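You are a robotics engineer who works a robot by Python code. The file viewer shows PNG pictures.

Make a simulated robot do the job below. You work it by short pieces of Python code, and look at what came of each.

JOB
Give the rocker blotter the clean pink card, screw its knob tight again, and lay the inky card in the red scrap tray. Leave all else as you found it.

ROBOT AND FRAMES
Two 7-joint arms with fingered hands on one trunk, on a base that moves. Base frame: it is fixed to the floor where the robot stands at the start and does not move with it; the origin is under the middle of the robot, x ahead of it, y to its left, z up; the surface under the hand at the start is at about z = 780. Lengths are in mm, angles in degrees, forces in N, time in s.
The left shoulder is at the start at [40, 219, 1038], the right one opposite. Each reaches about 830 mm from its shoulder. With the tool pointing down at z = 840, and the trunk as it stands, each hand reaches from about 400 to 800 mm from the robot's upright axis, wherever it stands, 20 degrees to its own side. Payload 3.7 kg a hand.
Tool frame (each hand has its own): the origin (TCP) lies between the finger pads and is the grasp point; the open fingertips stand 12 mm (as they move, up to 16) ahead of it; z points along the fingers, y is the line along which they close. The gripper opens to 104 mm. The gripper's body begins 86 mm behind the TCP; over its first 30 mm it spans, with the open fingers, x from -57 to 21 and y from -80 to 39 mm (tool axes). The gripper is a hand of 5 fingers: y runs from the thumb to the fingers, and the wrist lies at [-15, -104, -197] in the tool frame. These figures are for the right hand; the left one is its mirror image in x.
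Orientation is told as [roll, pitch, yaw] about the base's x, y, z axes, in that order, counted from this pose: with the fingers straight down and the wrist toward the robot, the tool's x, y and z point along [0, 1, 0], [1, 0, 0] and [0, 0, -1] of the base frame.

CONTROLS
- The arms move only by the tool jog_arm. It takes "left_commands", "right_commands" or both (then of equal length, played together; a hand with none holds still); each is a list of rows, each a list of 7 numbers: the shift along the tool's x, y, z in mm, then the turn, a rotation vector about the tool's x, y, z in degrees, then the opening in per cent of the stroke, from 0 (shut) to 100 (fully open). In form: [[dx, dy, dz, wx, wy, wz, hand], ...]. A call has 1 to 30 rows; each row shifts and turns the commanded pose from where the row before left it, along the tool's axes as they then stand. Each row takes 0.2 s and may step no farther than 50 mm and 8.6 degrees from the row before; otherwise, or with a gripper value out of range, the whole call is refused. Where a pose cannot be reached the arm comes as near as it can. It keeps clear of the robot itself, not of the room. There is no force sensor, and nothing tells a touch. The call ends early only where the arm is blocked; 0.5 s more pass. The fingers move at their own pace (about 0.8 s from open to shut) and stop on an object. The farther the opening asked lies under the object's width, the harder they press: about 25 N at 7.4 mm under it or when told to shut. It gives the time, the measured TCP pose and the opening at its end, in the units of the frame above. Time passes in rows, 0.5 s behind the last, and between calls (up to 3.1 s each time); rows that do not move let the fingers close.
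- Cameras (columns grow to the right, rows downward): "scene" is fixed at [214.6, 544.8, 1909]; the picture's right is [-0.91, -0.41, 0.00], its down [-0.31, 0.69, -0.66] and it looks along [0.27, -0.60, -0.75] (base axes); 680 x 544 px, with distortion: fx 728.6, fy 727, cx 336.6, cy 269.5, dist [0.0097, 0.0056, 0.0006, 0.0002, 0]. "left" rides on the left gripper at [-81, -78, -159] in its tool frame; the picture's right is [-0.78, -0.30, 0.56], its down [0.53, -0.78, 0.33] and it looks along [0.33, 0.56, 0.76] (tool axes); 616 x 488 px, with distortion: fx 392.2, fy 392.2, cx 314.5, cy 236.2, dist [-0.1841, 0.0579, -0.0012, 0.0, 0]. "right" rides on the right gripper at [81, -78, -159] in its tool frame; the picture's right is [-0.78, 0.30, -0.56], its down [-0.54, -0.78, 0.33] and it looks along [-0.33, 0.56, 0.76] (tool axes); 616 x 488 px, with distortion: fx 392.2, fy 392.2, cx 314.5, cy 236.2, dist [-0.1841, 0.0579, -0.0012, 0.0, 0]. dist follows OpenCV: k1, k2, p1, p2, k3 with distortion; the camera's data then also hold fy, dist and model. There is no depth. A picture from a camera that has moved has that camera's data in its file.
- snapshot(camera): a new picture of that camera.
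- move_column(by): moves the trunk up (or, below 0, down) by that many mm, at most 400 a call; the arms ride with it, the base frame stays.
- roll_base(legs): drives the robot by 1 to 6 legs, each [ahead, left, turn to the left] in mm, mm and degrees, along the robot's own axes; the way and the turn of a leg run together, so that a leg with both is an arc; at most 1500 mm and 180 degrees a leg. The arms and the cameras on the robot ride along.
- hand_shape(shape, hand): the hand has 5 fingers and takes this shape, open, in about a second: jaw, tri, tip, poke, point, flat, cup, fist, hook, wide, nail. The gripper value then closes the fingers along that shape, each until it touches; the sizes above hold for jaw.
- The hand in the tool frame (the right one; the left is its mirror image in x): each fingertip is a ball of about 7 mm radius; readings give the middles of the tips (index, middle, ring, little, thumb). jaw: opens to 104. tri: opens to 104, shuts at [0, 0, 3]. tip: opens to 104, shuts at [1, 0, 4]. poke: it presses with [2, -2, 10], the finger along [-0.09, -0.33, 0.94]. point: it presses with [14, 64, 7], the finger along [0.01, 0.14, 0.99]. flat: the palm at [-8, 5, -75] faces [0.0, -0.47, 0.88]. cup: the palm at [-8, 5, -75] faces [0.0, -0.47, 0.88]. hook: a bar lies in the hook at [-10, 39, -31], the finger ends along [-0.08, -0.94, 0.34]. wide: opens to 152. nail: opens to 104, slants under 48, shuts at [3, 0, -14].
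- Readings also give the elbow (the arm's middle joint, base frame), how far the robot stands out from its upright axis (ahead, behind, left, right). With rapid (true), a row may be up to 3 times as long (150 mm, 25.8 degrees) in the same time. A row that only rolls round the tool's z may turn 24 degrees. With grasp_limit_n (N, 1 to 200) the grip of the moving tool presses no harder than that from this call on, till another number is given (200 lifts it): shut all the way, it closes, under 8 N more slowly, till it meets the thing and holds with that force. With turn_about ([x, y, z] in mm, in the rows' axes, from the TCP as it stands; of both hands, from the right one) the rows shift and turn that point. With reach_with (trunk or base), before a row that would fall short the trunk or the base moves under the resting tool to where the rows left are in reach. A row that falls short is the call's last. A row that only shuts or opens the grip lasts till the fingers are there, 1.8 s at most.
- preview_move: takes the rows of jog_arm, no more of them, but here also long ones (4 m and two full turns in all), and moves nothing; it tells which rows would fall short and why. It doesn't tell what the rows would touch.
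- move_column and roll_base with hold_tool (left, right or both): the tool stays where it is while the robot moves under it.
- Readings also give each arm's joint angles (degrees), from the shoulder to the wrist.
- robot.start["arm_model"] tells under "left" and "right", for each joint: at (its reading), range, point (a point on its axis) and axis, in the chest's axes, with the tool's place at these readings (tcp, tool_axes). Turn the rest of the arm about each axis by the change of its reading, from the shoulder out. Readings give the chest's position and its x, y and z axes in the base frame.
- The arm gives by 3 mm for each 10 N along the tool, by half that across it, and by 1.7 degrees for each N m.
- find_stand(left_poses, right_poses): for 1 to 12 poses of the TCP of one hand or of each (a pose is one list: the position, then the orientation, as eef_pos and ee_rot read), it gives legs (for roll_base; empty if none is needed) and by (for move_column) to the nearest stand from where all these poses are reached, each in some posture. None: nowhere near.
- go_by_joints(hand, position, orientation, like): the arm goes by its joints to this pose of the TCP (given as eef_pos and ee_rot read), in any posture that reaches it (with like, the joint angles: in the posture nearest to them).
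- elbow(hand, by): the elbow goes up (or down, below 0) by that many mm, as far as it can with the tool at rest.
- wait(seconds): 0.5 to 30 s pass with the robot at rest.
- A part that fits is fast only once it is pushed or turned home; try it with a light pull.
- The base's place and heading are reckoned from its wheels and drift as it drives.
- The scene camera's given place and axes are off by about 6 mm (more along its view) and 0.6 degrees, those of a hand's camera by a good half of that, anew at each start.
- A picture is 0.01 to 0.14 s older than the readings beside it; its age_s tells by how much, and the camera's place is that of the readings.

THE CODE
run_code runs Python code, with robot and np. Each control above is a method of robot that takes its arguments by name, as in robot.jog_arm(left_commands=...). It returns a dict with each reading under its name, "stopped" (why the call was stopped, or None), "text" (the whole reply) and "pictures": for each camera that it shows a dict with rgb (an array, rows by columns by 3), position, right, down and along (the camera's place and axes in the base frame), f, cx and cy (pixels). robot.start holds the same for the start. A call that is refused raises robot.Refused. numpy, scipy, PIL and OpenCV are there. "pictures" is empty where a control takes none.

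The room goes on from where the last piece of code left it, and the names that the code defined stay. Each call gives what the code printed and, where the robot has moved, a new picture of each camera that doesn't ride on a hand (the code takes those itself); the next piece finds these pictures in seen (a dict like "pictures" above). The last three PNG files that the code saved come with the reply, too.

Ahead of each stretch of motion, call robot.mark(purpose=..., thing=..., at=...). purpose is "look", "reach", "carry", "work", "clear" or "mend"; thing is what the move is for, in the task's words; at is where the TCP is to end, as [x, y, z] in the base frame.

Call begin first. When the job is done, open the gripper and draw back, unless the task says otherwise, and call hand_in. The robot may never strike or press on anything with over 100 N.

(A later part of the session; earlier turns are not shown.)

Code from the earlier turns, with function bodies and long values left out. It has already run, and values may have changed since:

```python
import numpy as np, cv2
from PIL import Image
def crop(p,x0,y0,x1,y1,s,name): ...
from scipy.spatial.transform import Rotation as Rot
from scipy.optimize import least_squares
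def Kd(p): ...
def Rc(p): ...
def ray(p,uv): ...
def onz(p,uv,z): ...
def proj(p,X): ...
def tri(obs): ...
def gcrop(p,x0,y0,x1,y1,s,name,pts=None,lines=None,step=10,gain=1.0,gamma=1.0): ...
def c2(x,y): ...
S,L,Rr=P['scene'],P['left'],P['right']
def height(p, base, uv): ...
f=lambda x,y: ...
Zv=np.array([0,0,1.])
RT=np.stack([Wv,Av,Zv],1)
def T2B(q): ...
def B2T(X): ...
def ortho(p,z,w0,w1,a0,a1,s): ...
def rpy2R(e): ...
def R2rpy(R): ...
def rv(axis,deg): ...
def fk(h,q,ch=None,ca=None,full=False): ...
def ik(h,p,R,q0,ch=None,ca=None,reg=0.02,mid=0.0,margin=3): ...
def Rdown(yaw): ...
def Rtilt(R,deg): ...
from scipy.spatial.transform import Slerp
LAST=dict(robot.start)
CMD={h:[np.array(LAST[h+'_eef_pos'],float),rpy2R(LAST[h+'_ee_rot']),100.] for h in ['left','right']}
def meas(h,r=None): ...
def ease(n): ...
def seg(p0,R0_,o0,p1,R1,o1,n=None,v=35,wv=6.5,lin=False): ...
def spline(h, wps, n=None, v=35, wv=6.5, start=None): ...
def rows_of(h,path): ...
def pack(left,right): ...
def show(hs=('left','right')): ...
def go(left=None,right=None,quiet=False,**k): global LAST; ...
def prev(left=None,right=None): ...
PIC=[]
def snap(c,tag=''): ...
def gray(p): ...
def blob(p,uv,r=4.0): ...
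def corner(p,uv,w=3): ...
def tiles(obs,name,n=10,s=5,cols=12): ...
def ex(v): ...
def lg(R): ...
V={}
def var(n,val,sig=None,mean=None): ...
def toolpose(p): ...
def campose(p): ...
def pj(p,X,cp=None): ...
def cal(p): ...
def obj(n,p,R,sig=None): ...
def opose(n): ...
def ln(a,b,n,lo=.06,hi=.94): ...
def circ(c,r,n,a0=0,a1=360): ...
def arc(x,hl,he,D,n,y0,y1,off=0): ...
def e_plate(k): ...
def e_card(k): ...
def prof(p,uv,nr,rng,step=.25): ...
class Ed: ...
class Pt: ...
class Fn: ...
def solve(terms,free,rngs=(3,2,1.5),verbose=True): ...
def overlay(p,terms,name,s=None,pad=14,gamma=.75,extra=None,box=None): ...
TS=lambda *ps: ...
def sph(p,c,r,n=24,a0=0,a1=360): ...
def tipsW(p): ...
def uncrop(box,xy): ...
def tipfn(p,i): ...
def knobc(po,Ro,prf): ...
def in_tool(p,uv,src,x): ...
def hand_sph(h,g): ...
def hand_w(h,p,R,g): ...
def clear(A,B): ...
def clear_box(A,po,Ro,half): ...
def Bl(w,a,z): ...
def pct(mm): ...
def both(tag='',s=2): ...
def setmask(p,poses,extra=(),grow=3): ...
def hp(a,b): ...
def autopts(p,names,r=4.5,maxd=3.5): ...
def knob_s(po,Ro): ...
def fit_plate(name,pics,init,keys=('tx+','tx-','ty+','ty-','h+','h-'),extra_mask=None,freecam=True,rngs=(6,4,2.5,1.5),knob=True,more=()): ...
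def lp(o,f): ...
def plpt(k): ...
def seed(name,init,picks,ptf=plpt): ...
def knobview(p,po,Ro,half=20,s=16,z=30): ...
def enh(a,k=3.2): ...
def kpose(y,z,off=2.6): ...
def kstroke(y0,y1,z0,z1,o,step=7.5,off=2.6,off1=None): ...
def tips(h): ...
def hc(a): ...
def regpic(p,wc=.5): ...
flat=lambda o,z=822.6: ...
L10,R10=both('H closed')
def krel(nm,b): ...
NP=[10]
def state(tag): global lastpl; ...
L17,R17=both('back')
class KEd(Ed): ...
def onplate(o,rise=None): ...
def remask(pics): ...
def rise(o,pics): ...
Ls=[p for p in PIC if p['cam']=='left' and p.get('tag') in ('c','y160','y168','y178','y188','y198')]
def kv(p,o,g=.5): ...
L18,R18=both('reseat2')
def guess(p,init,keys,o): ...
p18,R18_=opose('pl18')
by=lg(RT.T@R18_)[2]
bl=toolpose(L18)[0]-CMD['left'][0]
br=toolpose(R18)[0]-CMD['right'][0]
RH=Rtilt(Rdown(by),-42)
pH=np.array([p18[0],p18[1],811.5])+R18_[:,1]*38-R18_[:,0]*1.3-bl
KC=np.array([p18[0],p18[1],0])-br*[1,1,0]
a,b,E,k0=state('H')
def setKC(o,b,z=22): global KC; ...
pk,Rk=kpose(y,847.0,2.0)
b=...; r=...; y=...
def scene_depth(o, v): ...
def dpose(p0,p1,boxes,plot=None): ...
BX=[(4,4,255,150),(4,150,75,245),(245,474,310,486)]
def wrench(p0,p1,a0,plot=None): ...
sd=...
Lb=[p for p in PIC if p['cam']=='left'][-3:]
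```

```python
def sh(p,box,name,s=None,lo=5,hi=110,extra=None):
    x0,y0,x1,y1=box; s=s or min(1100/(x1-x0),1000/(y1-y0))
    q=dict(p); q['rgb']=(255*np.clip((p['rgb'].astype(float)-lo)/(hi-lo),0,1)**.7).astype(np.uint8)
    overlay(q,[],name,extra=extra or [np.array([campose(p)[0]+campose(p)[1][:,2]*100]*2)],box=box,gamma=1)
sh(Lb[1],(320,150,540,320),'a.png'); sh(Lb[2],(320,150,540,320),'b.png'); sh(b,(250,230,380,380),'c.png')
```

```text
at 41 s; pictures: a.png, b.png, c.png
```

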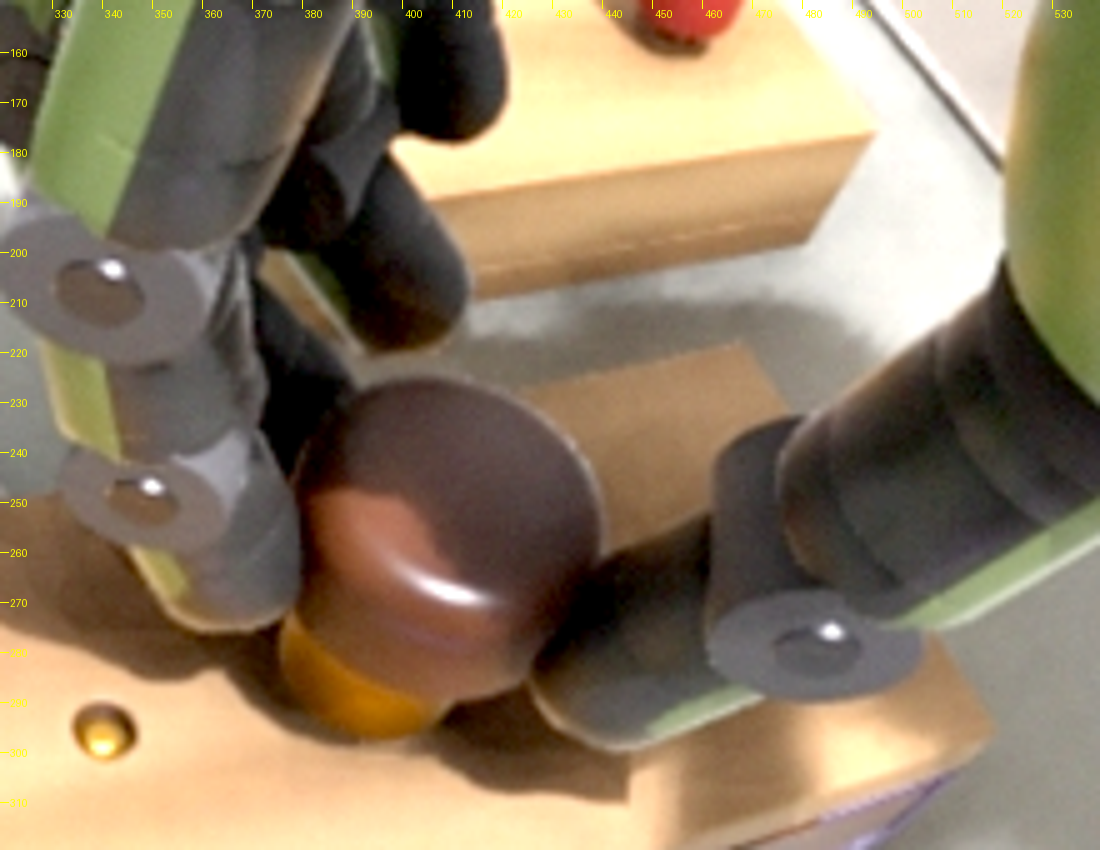

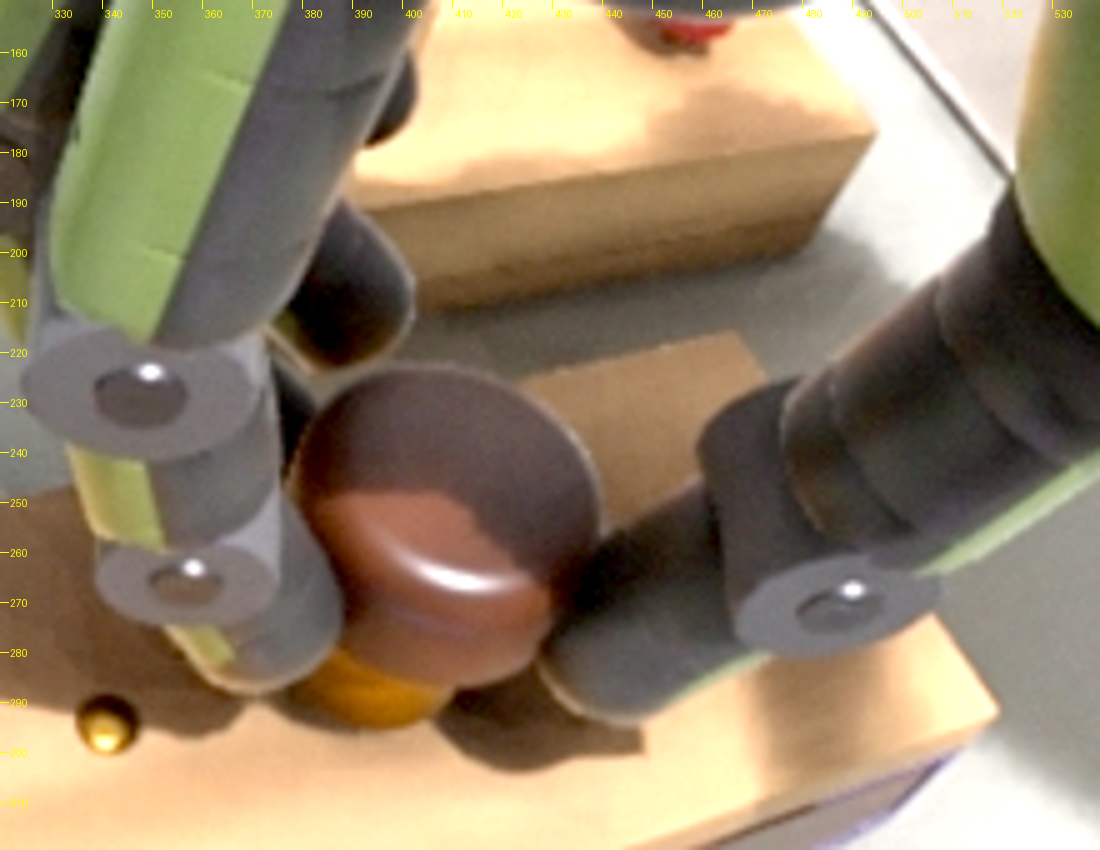

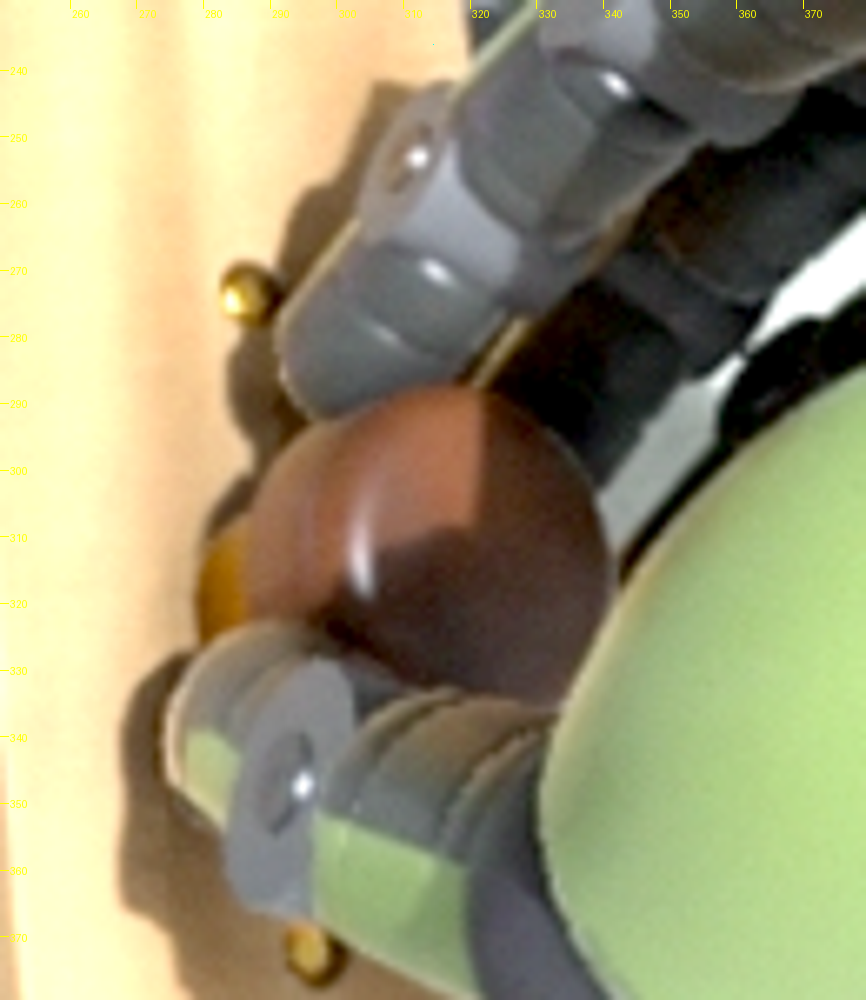

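```python
robot.mark(purpose='work',thing='break the knob loose',at=[float(x) for x in kpose(90,847.3,-.5)[0]])
p0,R0c,_=CMD['right']; pk,Rk=kpose(y,847.3,-0.6)
r=go(None,[(p0,R0c,33),(pk,Rk,33)],quiet=True,grasp_limit_n=200)
lastpl='pl19'; a,b,E,k0=state('open')
setKC(lastpl,b); pk,Rk=kpose(y,847.3,-0.6)
r=go(None,[(pk,Rk,30),(pk,Rk,0)]+[(pk,Rk,0)]*3,quiet=True)
a,b,E,k0=state('closed')
for i in range(2):
    r=go(None,kstroke(y,y+8,847.3,847.3,0,off=-.6,step=8),quiet=True); y+=8
    a,b,E,k=state('y%d'%y); print('alpha',np.degrees(np.arctan2(tips('right')[4][0]-k[0],k[1]-tips('right')[4][1])))
    if np.hypot(*(k-k0)[:2])>3.5: break
```

```text
n 124 median px 0.116 rms 0.303
pl22 pos [  5.44  -0.02 822.81] rot [ 0.09 -0.7  -0.75] sd [0.21 0.2  0.32 0.16 0.18 0.09] 12
knob in right tool [0.68 0.03 2.76] R tcp-cmd [0.43 0.22 0.27]
  R tips [[6.5, 23.8, 4.4], [-10.7, 24.5, 3.7], [0.9, -24.7, 2.5]] L tips [[-6.1, 33.1, 4.5], [10.5, 32.5, 3.3], [27.6, 30.3, 0.1], [0.0, -30.4, 3.1]]
left T [  4.55  38.29 812.2 ] err [-0.33 -0.58  1.21] rot err [-0.09  0.3  -0.12] open 44.5 q [72.8, -9.6, -86.1, 73.6, 46.8, -42.6, 88.2]
right T [  7.02  -0.19 848.2 ] err [1.69 0.42 0.9 ] rot err [-0.04  0.14  0.5 ] open 34.7 q [-25.2, 105.5, 16.3, 108.1, 119.3, -43.3, -31.4]
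KC [ 4.74 -0.27  0.  ]
n 132 median px 0.094 rms 0.239
pl23 pos [  5.02   0.04 822.76] rot [ 0.07 -0.49 -0.96] sd [0.22 0.21 0.32 0.15 0.2  0.09] 12
knob in right tool [ 0.71 -0.23  3.17] R tcp-cmd [0.3  0.45 0.63]
  R tips [[6.3, 16.5, 3.9], [-12.0, 13.9, 4.1], [-0.9, -18.1, 1.6]] L tips [[-6.1, 33.1, 4.5], [10.5, 32.5, 3.3], [27.6, 30.3, 0.1], [0.0, -30.4, 3.1]]
left T [  4.32  38.32 812.2 ] err [-0.55 -0.55  1.21] rot err [-0.09  0.3  -0.22] open 44.5 q [72.8, -9.6, -86.1, 73.6, 46.9, -42.6, 88.1]
right T [  6.83   0.06 848.7 ] err [1.56 0.62 1.4 ] rot err [-0.04  0.14  0.5 ] open 18.7 q [-25.1, 105.4, 16.3, 108.1, 119.3, -43.3, -31.4]
n 140 median px 0.125 rms 0.253
pl24 pos [  4.8    0.35 822.85] rot [-0.04 -0.47 -0.69] sd [0.24 0.23 0.32 0.14 0.2  0.09] 12
knob in right tool [ 1.55 -0.27  3.24] R tcp-cmd [0.88 0.58 0.78]
  R tips [[6.3, 16.5, 3.9], [-11.8, 13.8, 3.0], [2.0, -18.8, 2.0]] L tips [[-6.1, 33.1, 4.5], [10.5, 32.5, 3.3], [27.6, 30.3, 0.1], [0.0, -30.4, 3.1]]
left T [  4.13  38.58 812.2 ] err [-0.74 -0.3   1.21] rot err [-0.1   0.2  -0.02] open 44.3 q [72.8, -9.6, -86.1, 73.7, 46.7, -42.7, 88.3]
right T [  6.29  -0.54 848.8 ] err [ 0.99 -0.06  1.5 ] rot err [-0.03  0.22  0.1 ] open 18.4 q [-30.7, 106.1, 21.6, 104.5, 126.3, -47.2, -43.7]
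alpha 1.383174487156897
n 130 median px 0.095 rms 0.256
pl25 pos [  5.15   0.86 822.41] rot [-0.05 -0.28 -0.32] sd [0.23 0.24 0.32 0.13 0.21 0.09] 10
knob in right tool [1.96 0.24 3.21] R tcp-cmd [1.61 0.64 0.31]
  R tips [[5.2, 16.8, 4.0], [-10.2, 12.8, 2.8], [3.9, -17.4, 2.1]] L tips [[-6.1, 33.1, 4.5], [10.5, 32.5, 3.3], [27.6, 30.3, 0.1], [0.0, -30.4, 3.1]]
left T [  4.04  38.86 812.  ] err [-0.83 -0.01  1.01] rot err [-0.2   0.1  -0.02] open 44.1 q [72.8, -9.6, -86.1, 73.8, 46.6, -42.7, 88.4]
right T [  7.15   1.32 848.4 ] err [1.82 1.72 1.1 ] rot err [0.14 0.18 0.3 ] open 17.3 q [-36.2, 107.5, 26.1, 100.6, 132.8, -51.4, -55.5]
alpha 6.264130406171349
at 45 s; pictures: scene
```

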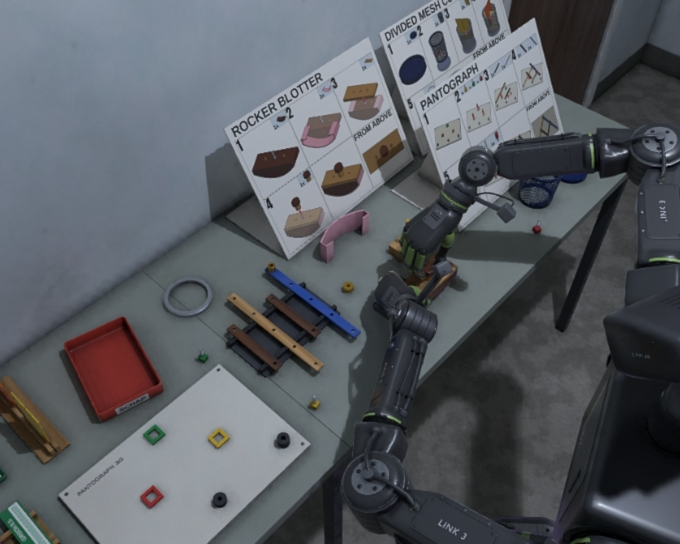

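```python
def state(tag,verbose=False):
    global lastpl
    import io,contextlib
    a=snap('left',tag); b=snap('right',tag); regpic(a); regpic(b); NP[0]+=1; nm='pl%d'%NP[0]
    with contextlib.redirect_stdout(io.StringIO()):
        E=fit_plate(nm,[a,b],opose(lastpl),rngs=(7,4,2,1.2),keys=('tx+','tx-','ty+','ty-','h-','h+'))
    lastpl=nm; p_,R_=opose(nm); tp,tR=toolpose(b); k=tR.T@(p_+R_[:,2]*22-tp); T_=tips('right')
    al=np.degrees(np.arctan2(T_[4][0]-k[0],k[1]-T_[4][1]))
    print(tag,nm,'plate',B2T(p_),lg(RT.T@R_),'knob',k,'tips',T_[[0,1,4]].tolist(),'alpha %.1f'%al,'open',LAST['right_opening'],'n',sum(len(e.idx) for e in E))
    return a,b,E,k
for i in range(4):
    r=go(None,kstroke(y,y+6,847.3,847.3,0,off=-.6,step=8),quiet=True); y+=6
    a,b,E,k=state('y%d'%y); d=tips('right')[4][0]
    if np.hypot(*(k-k0)[:2])>3.5 or d-k[0]<-0.3 or d-k[0]>7.5: break
```

```text
y84 pl26 plate [  4.87   0.8  822.9 ] [-0.01 -0.28 -0.32] knob [ 1.69 -0.27  2.84] tips [[5.2, 16.8, 4.0], [-10.8, 13.8, 4.0], [3.4, -17.5, 2.3]] alpha 5.7 open 17.5 n 112
y90 pl27 plate [  5.44   0.8  822.68] [ 0.1  -0.09 -0.19] knob [-0.26  0.06  3.22] tips [[5.2, 16.8, 4.0], [-12.3, 13.7, 4.3], [-0.7, -16.7, 2.0]] alpha -1.5 open 16.5 n 113
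at 47 s; pictures: scene
```

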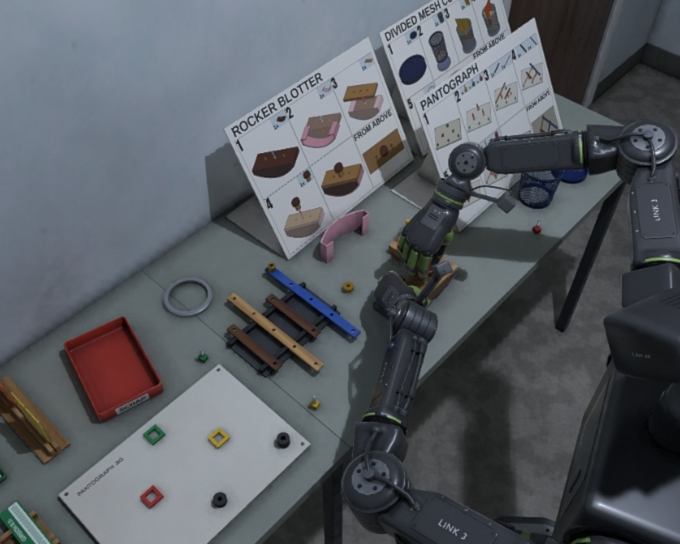

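```python
off=-.6
for i in range(4):
    o1=min(off+1.2,1.2)
    r=go(None,kstroke(y,y+8,847.3,847.3,0,off=off,off1=o1,step=8),quiet=True); y+=8; off=o1
    a,b,E,k=state('y%d'%y); d=tips('right')[4][0]
    if abs(k[0]+1)>3.5 or d-k[0]<-1.5 or d-k[0]>6: break
```

```text
y98 pl28 plate [  5.65   1.12 822.66] [ 0.15 -0.43 -0.22] knob [-1.37 -0.07  3.38] tips [[4.3, 15.6, 4.3], [-11.8, 15.3, 3.9], [-2.7, -18.7, 1.0]] alpha -4.1 open 16.4 n 112
y106 pl29 plate [  5.47   0.54 822.78] [ 0.49 -0.44 -0.32] knob [-0.83 -0.63  3.26] tips [[7.0, 14.8, 3.9], [-10.7, 13.8, 3.9], [-2.7, -18.7, 1.0]] alpha -5.9 open 17.5 n 112
at 48 s; pictures: scene
```

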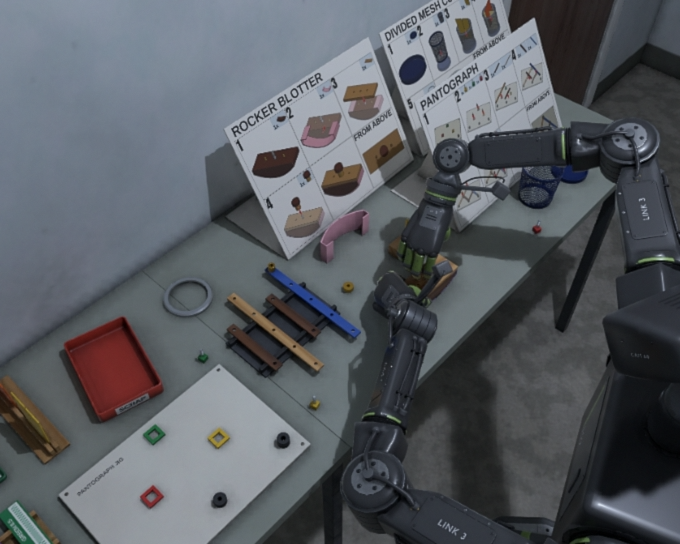

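```python
robot.mark(purpose='work',thing='unscrew the knob',at=[float(x) for x in kpose(205,848,2.4)[0]])
r=go(None,kstroke(y,y+14,847.3,847.4,0,off=off,off1=2.4,step=5),quiet=True,grasp_limit_n=7); y+=14; off=2.4
a,b,E,k=state('y%d'%y); d=tips('right')[4][0]
if abs(k[0]+2)<3 and -2<d-k[0]<6:
    r=go(None,kstroke(y,y+30,847.4,847.6,0,off=off,step=7.5),quiet=True); y+=30
    a,b,E,k=state('y%d'%y)
```

```text
y120 pl30 plate [  5.14  -0.24 822.16] [ 1.13 -0.27 -0.35] knob [-0.35 -1.12  3.74] tips [[7.4, 16.3, 3.7], [-10.7, 13.8, 3.9], [-1.0, -20.3, 2.0]] alpha -1.9 open 18.6 n 102
y150 pl31 plate [  4.81  -0.42 822.95] [ 1.9   0.19 -0.14] knob [-0.44 -1.39  4.08] tips [[6.4, 16.2, 3.3], [-10.7, 13.8, 3.9], [-0.9, -19.6, 2.8]] alpha -1.4 open 18.7 n 87
at 50 s; pictures: scene
```

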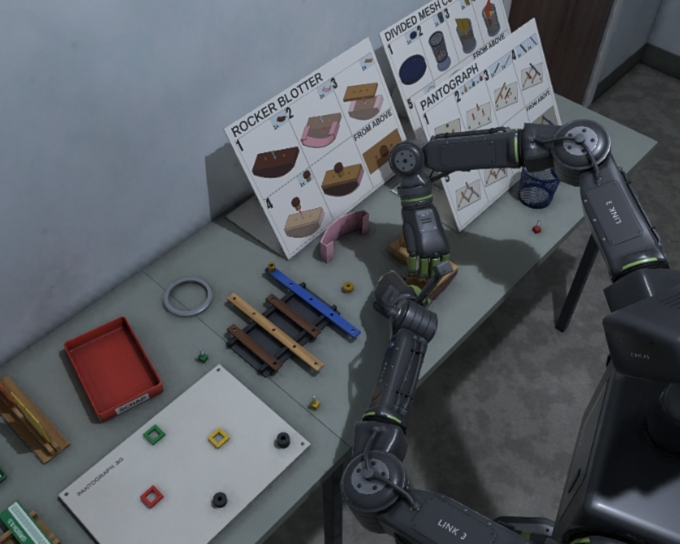

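```python
r=go(None,kstroke(y,206,847.6,847.9,0,off=off,off1=0.8,step=8),quiet=True); y=206
a,b,E,k=state('y%d'%y)
def swingback(y0,y1,z0,z1,off0=0.8,off1=1.8,o=38):
    p0,R0c,_=CMD['right']; n=int(np.ceil((y0-y1)/8.4)); t=np.arange(1,n+1)/n
    return [(p0,R0c,o)]+[(*kpose(y0+(y1-y0)*u,z0+(z1-z0)*u+3*np.sin(np.pi*u),off0+(off1-off0)*u),o) for u in t]
r=go(None,swingback(206,38,847.9,848),quiet=True); y=38
lastpl='pl22'; a,b,E,k=state('open'); E=rise(lastpl,[a,b]); overlay(a,E,'a.png',gamma=.5,pad=25)
```

```text
y206 pl32 plate [  5.62  -0.06 822.91] [0.85 0.51 0.11] knob [ 0.12 -0.67  3.36] tips [[7.5, 16.3, 4.4], [-11.3, 14.9, 3.9], [-0.1, -20.3, 1.2]] alpha -0.6 open 20.5 n 74
open pl33 plate [  4.83  -0.32 822.86] [ 1.09 -0.15 -0.29] knob [-2.77 -1.5   3.94] tips [[6.2, 26.7, 3.6], [-11.6, 26.8, 4.2], [-0.6, -26.7, 2.4]] alpha 4.9 open 40.4 n 91
pl33 rise [0.3  0.45 0.12] [0.07 0.06 0.11] [40, 33]
at 58 s; pictures: scene, a.png
```

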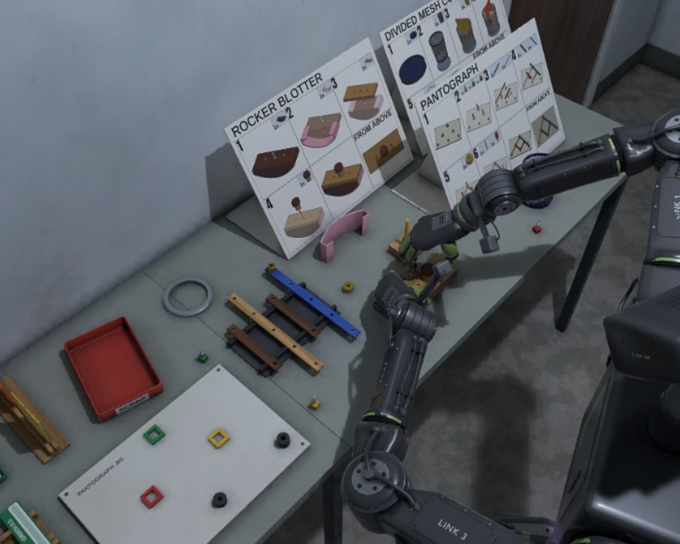

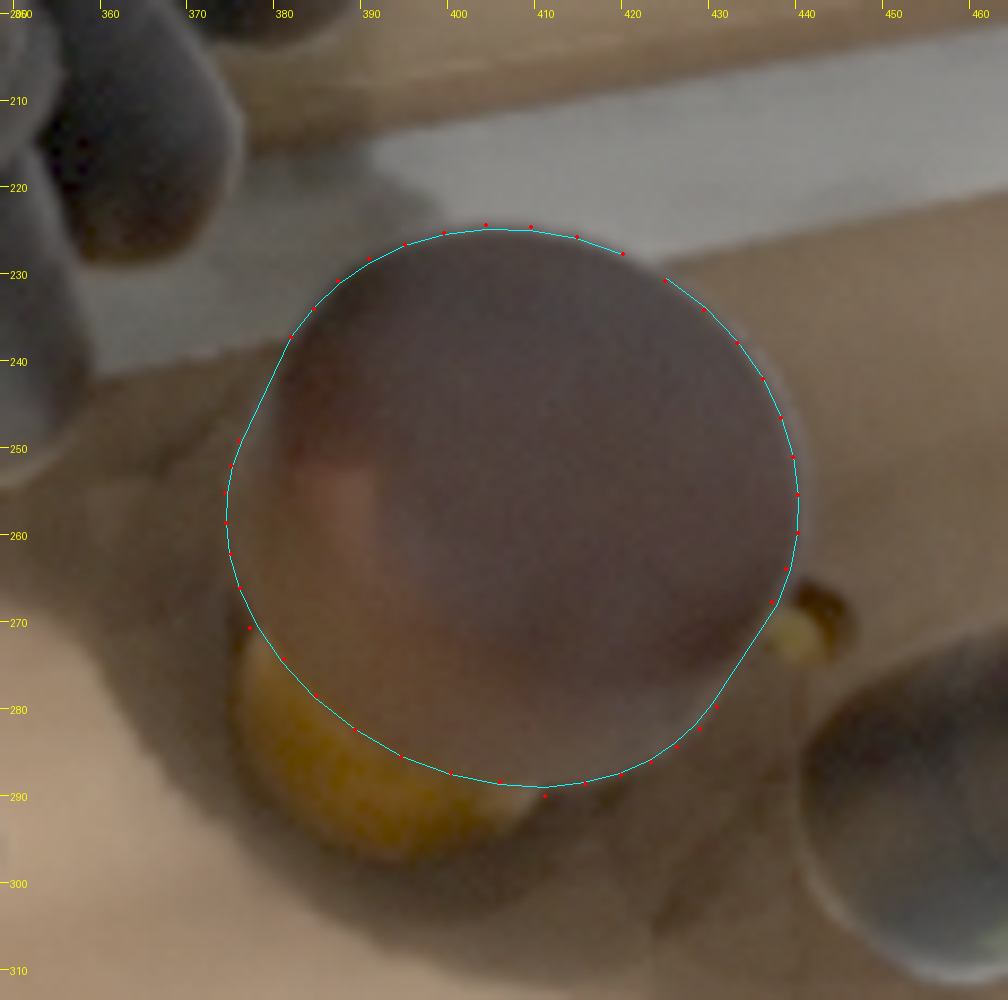

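```python
def rise(o,pics,prior=.25):
    remask(pics); var('rise',[0,0,RISE[0]],[prior,prior,10],mean=[0,0.25,RISE[0]]); E=[KEd(p,onplate(o,'rise'),thr=.008) for p in pics]
    sd=solve(E,['rise'],(3,1.5,1.2),verbose=False); print(o,'rise',V['rise'],sd['rise'],[len(e.idx) for e in E]); RISE[0]=V['rise'][2]; return E
RISE=[0.3]; OPENS=[(a,b,lastpl)]
def unscrew(z,dz=.5):
    global lastpl,a,b,E,k
    keep=lastpl; setKC(lastpl,b); pk,Rk=kpose(38,z,1.5)
    go(None,[(pk,Rk,28),(pk,Rk,0),(pk,Rk,0)],quiet=True,grasp_limit_n=7); print('closed',LAST['right_opening'],tips('right')[[0,1,4]].tolist())
    go(None,kstroke(38,206,z,z+dz,0,off=1.5,step=8.2),quiet=True)
    a,b,E,k=state('end'); return keep
def back(z,keep):
    global lastpl,a,b,E,k
    go(None,swingback(206,38,z,z,1.5,1.5),quiet=True)
    lastpl=keep; a,b,E,k=state('open'); E=rise(lastpl,[a,b]); OPENS.append((a,b,lastpl))
keep=unscrew(847.6); back(848.1,keep)
if abs(V['rise'][0])<1 and abs(k[0]+1.5)<2.5:
    keep=unscrew(848.0); back(848.5,keep)
overlay(a,E,'a.png',gamma=.5,pad=25)
```

```text
KC [ 4.16 -1.95  0.  ]
closed 22.2 [[6.4, 18.8, 4.2], [-10.8, 18.3, 4.2], [0.2, -17.7, 2.9]]
end pl34 plate [  5.02   0.96 825.32] [-1.59  4.05 -0.06] knob [-1.45 -4.68  1.3 ] tips [[5.9, 16.8, 2.8], [-11.0, 17.1, 3.5], [0.7, -17.9, 3.6]] alpha 9.3 open 20.6 n 70
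open pl35 plate [  4.58  -0.42 823.18] [ 1.41 -0.19 -0.45] knob [-1.16  1.43  2.73] tips [[6.5, 26.8, 4.5], [-10.4, 26.6, 3.9], [0.5, -28.5, 3.4]] alpha 3.2 open 39.3 n 91
pl35 rise [0.44 0.71 0.16] [0.07 0.05 0.11] [40, 36]
KC [ 5.09 -0.8   0.  ]
closed 20.1 [[6.3, 17.9, 3.7], [-11.7, 17.4, 3.7], [-0.1, -19.0, 3.3]]
end pl36 plate [  5.02   0.45 823.52] [ 1.11  0.15 -0.33] knob [-2.16 -0.12  2.78] tips [[5.8, 17.5, 3.8], [-11.1, 15.6, 4.8], [1.3, -18.9, 3.0]] alpha 10.4 open 19.7 n 75
open pl37 plate [  3.23  -0.01 823.67] [ 1.94  1.01 -2.47] knob [-1.39 -1.34  2.94] tips [[5.0, 27.0, 4.1], [-12.1, 27.4, 3.2], [0.0, -28.2, 3.2]] alpha 3.0 open 39.0 n 69
pl37 rise [0.71 0.9  0.62] [0.07 0.05 0.1 ] [39, 34]
at 81 s; pictures: scene, a.png
```

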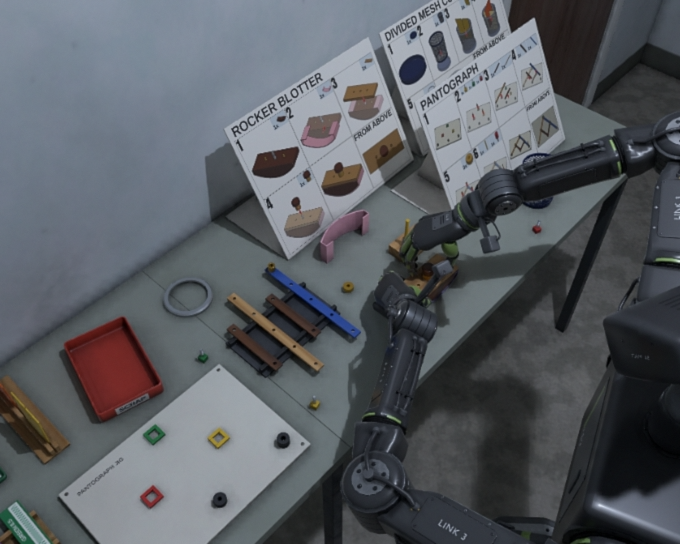

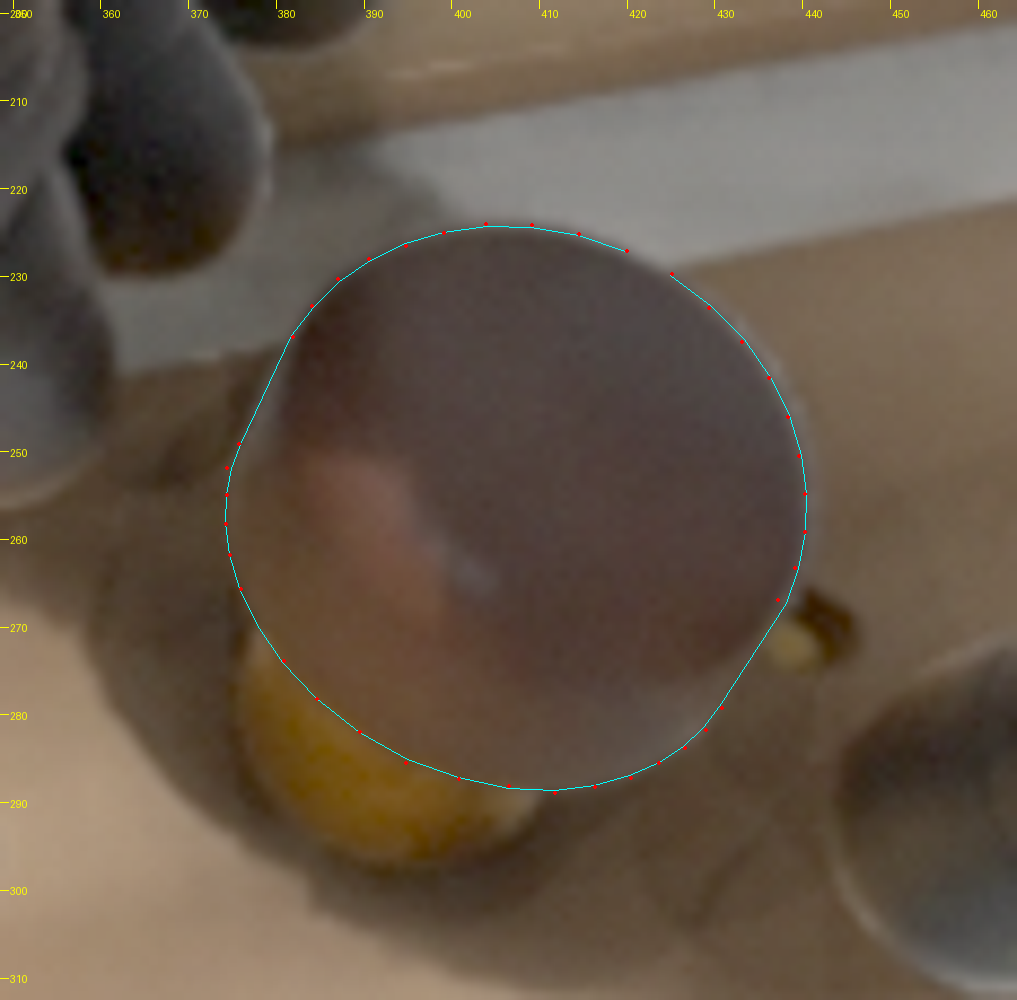

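```python
L22=[p for p in PIC if p['cam']=='left' and p.get('tag')=='H'][0]
seq=[L22]+[o[0] for o in OPENS]
def cr(p,box,s,g=.55):
    x0,y0,x1,y1=box; a=(255*(p['rgb'][y0:y1,x0:x1]/255.)**g).astype(np.uint8); return cv2.resize(a,None,fx=s,fy=s,interpolation=cv2.INTER_CUBIC)
Image.fromarray(np.vstack([np.hstack([cr(p,(320,215,460,320),5) for p in seq[i:i+2]]) for i in (0,2)])).save('a.png')
overlay(a,[Ed(a,lastpl,'plate',k) for k in ('tx+','tx-','ty+','ty-','h+','h-')],'b.png',gamma=.6,pad=30)
overlay(b,[Ed(b,lastpl,'plate',k) for k in ('tx+','tx-','ty+','ty-','h+','h-')],'c.png',gamma=.6,pad=30)
```

```text
at 81 s; pictures: a.png, b.png, c.png
```

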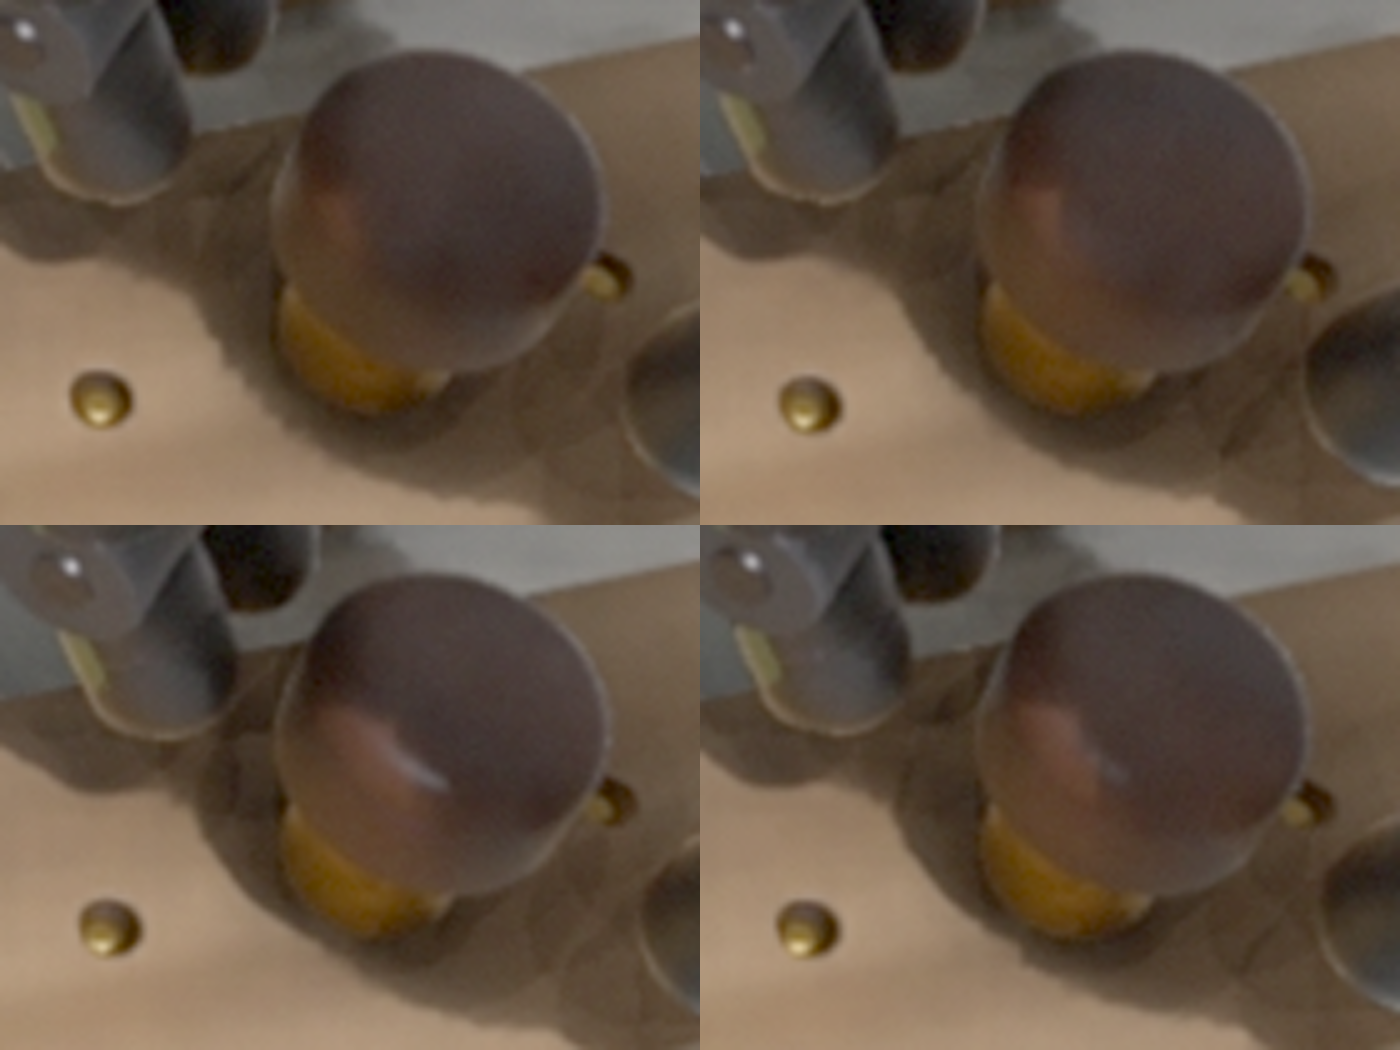

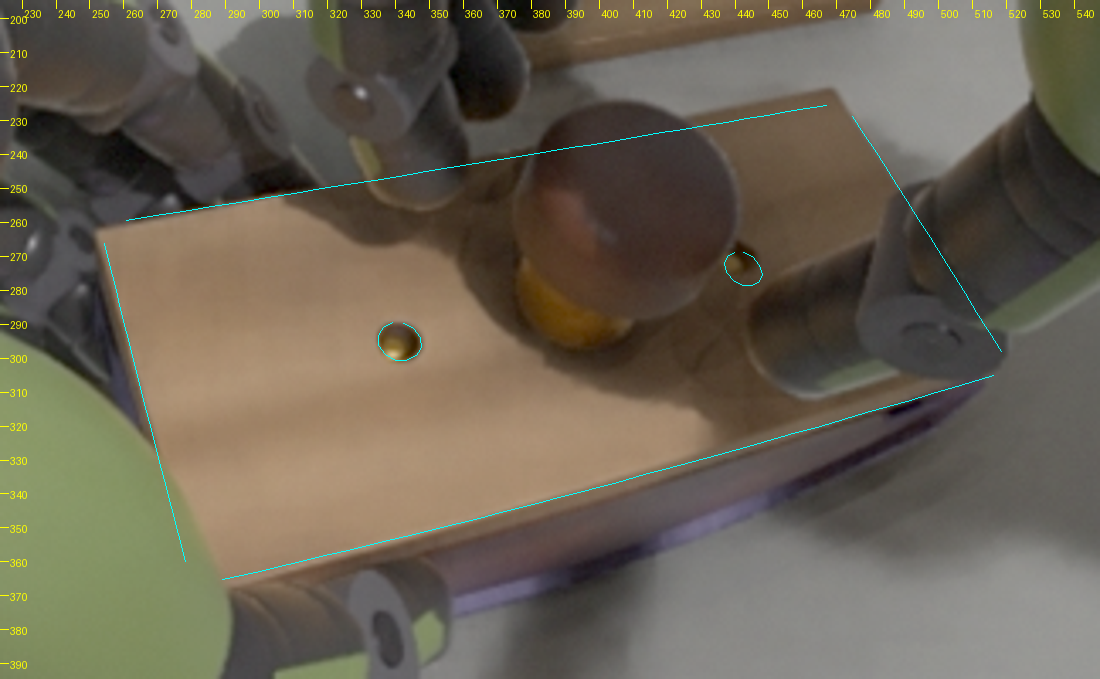

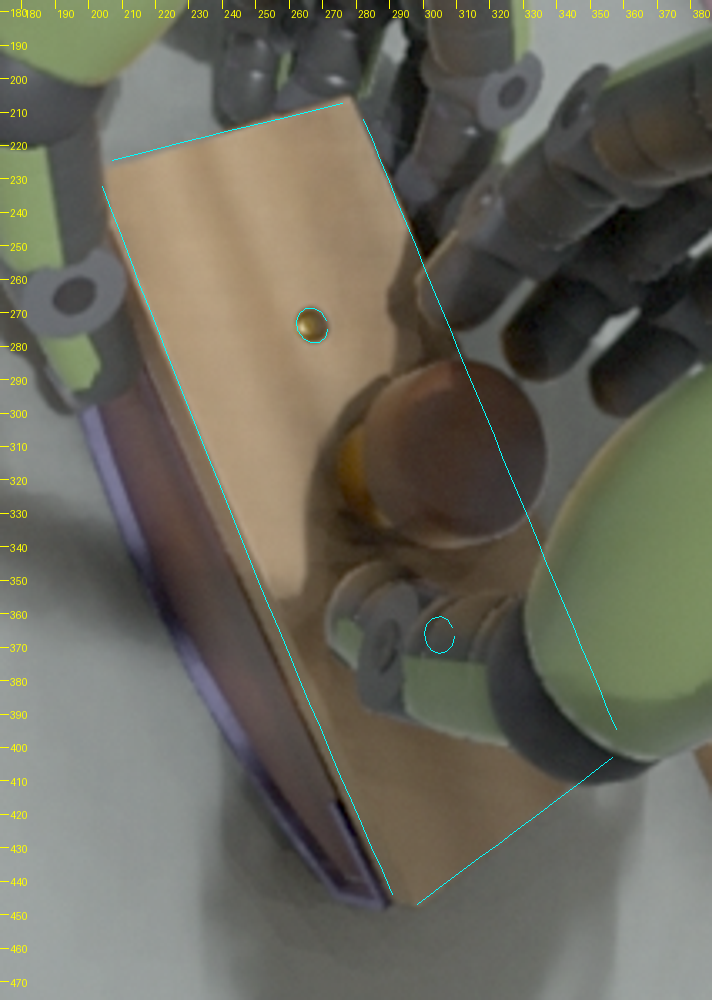

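```python
def Qside(sig):
    s=RT@np.array([np.cos(np.radians(sig)),np.sin(np.radians(sig)),0]); return np.stack([-Zv,np.cross(Zv,s),s],1)   # body axes (w,a,z) in base
Hrel=RT.T@Rtilt(Rdown(0),-15)
ql=np.array(LAST['left_joint angles']); qr=np.array(LAST['right_joint angles'])
q0,e=ik('left',T2B([4,-10,807]),RT@Hrel,ql,reg=.002,mid=1); print('top grip',q0,e,B2T(fk('left',q0,full=True)[2][3]))
for loc in ([-30,20,880],[-60,60,870]):
  for sig in (60,90,110,135,160):
    R1_=Qside(sig)@Hrel; q=q0.copy(); sl=Slerp([0,1],Rot.from_matrix([RT@Hrel,R1_])); em=0
    for t in np.linspace(0,1,9)[1:]:
        q,e=ik('left',T2B(np.array([4,-10,807])*(1-t)+np.array(loc)*t),sl(t).as_matrix(),q,reg=.01,mid=1.5); em=max(em,e)
    q2,e2=ik('right',T2B(np.array(loc)+[0,0,20]),Rdown(sig-90),qr,reg=.002,mid=1)
    print(loc,sig,'rot',round(np.linalg.norm(lg(R1_@(RT@Hrel).T))),'L',q.round(),round(em,1),'elbow',B2T(fk('left',q,full=True)[2][3]).round(),'R',q2.round(),round(e2,1))
sh(R17,(235,395,285,450),'a.png',hi=150); sh(b,(250,395,305,455),'b.png',hi=150); sh(Rr,(155,150,200,200),'c.png',hi=150)
```

```text
top grip [ 79.02 -20.   -89.98  68.78  44.57 -57.78  84.8 ] 46.66147482340668 [-236.69  386.47  982.2 ]
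[-30, 20, 880] 60 rot 104 L [ 83. -20. -89.  38. 135. -68. 103.] 43.9 elbow [-234.  387. 1003.] R [-30. 127.  32. 130.  76. -80. 114.] 0.0
[-30, 20, 880] 90 rot 120 L [ 69.  -8. -75.  77.  80. -51. 162.] 38.9 elbow [-250.  450.  932.] R [-18. 115.  21. 133.  71. -65.  81.] 0.0
[-30, 20, 880] 110 rot 132 L [ 39. -20. -50.  89.  32. -72. 169.] 35.6 elbow [-327.  361.  817.] R [ -9. 107.  13. 130.  77. -56.  51.] 0.0
[-30, 20, 880] 135 rot 149 L [ 22. -20. -49.  98.  12. -64. 169.] 78.3 elbow [-395.  338.  770.] R [ -6. 101.  12. 123.  96. -52.  10.] 0.0
[-30, 20, 880] 160 rot 166 L [  8. -20. -49. 104.  -3. -55. 169.] 142.7 elbow [-461.  317.  749.] R [-20. 102.  23. 112. 120. -55. -31.] 0.0
[-60, 60, 870] 60 rot 104 L [ 73.  -9. -75.  58. 114. -70. 114.] 39.4 elbow [-243.  448.  953.] R [-37. 133.  40. 134.  78. -83. 125.] 0.0
[-60, 60, 870] 90 rot 120 L [ 56.  -3. -64.  90.  68. -62. 162.] 34.3 elbow [-283.  471.  870.] R [-27. 121.  30. 139.  69. -67.  94.] 0.0
[-60, 60, 870] 110 rot 132 L [ 30. -19. -47. 101.  25. -81. 169.] 31.1 elbow [-362.  355.  788.] R [-19. 113.  22. 137.  72. -55.  67.] 0.0
[-60, 60, 870] 135 rot 149 L [ 12. -20. -49. 108.   3. -71. 169.] 56.1 elbow [-438.  324.  754.] R [-13. 107.  16. 131.  90. -46.  24.] 0.0
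[-60, 60, 870] 160 rot 166 L [ -2. -20. -50. 112. -12. -59. 169.] 118.9 elbow [-506.  302.  745.] R [-22. 106.  23. 121. 115. -48. -20.] 0.0
at 81 s; pictures: a.png, b.png, c.png
```

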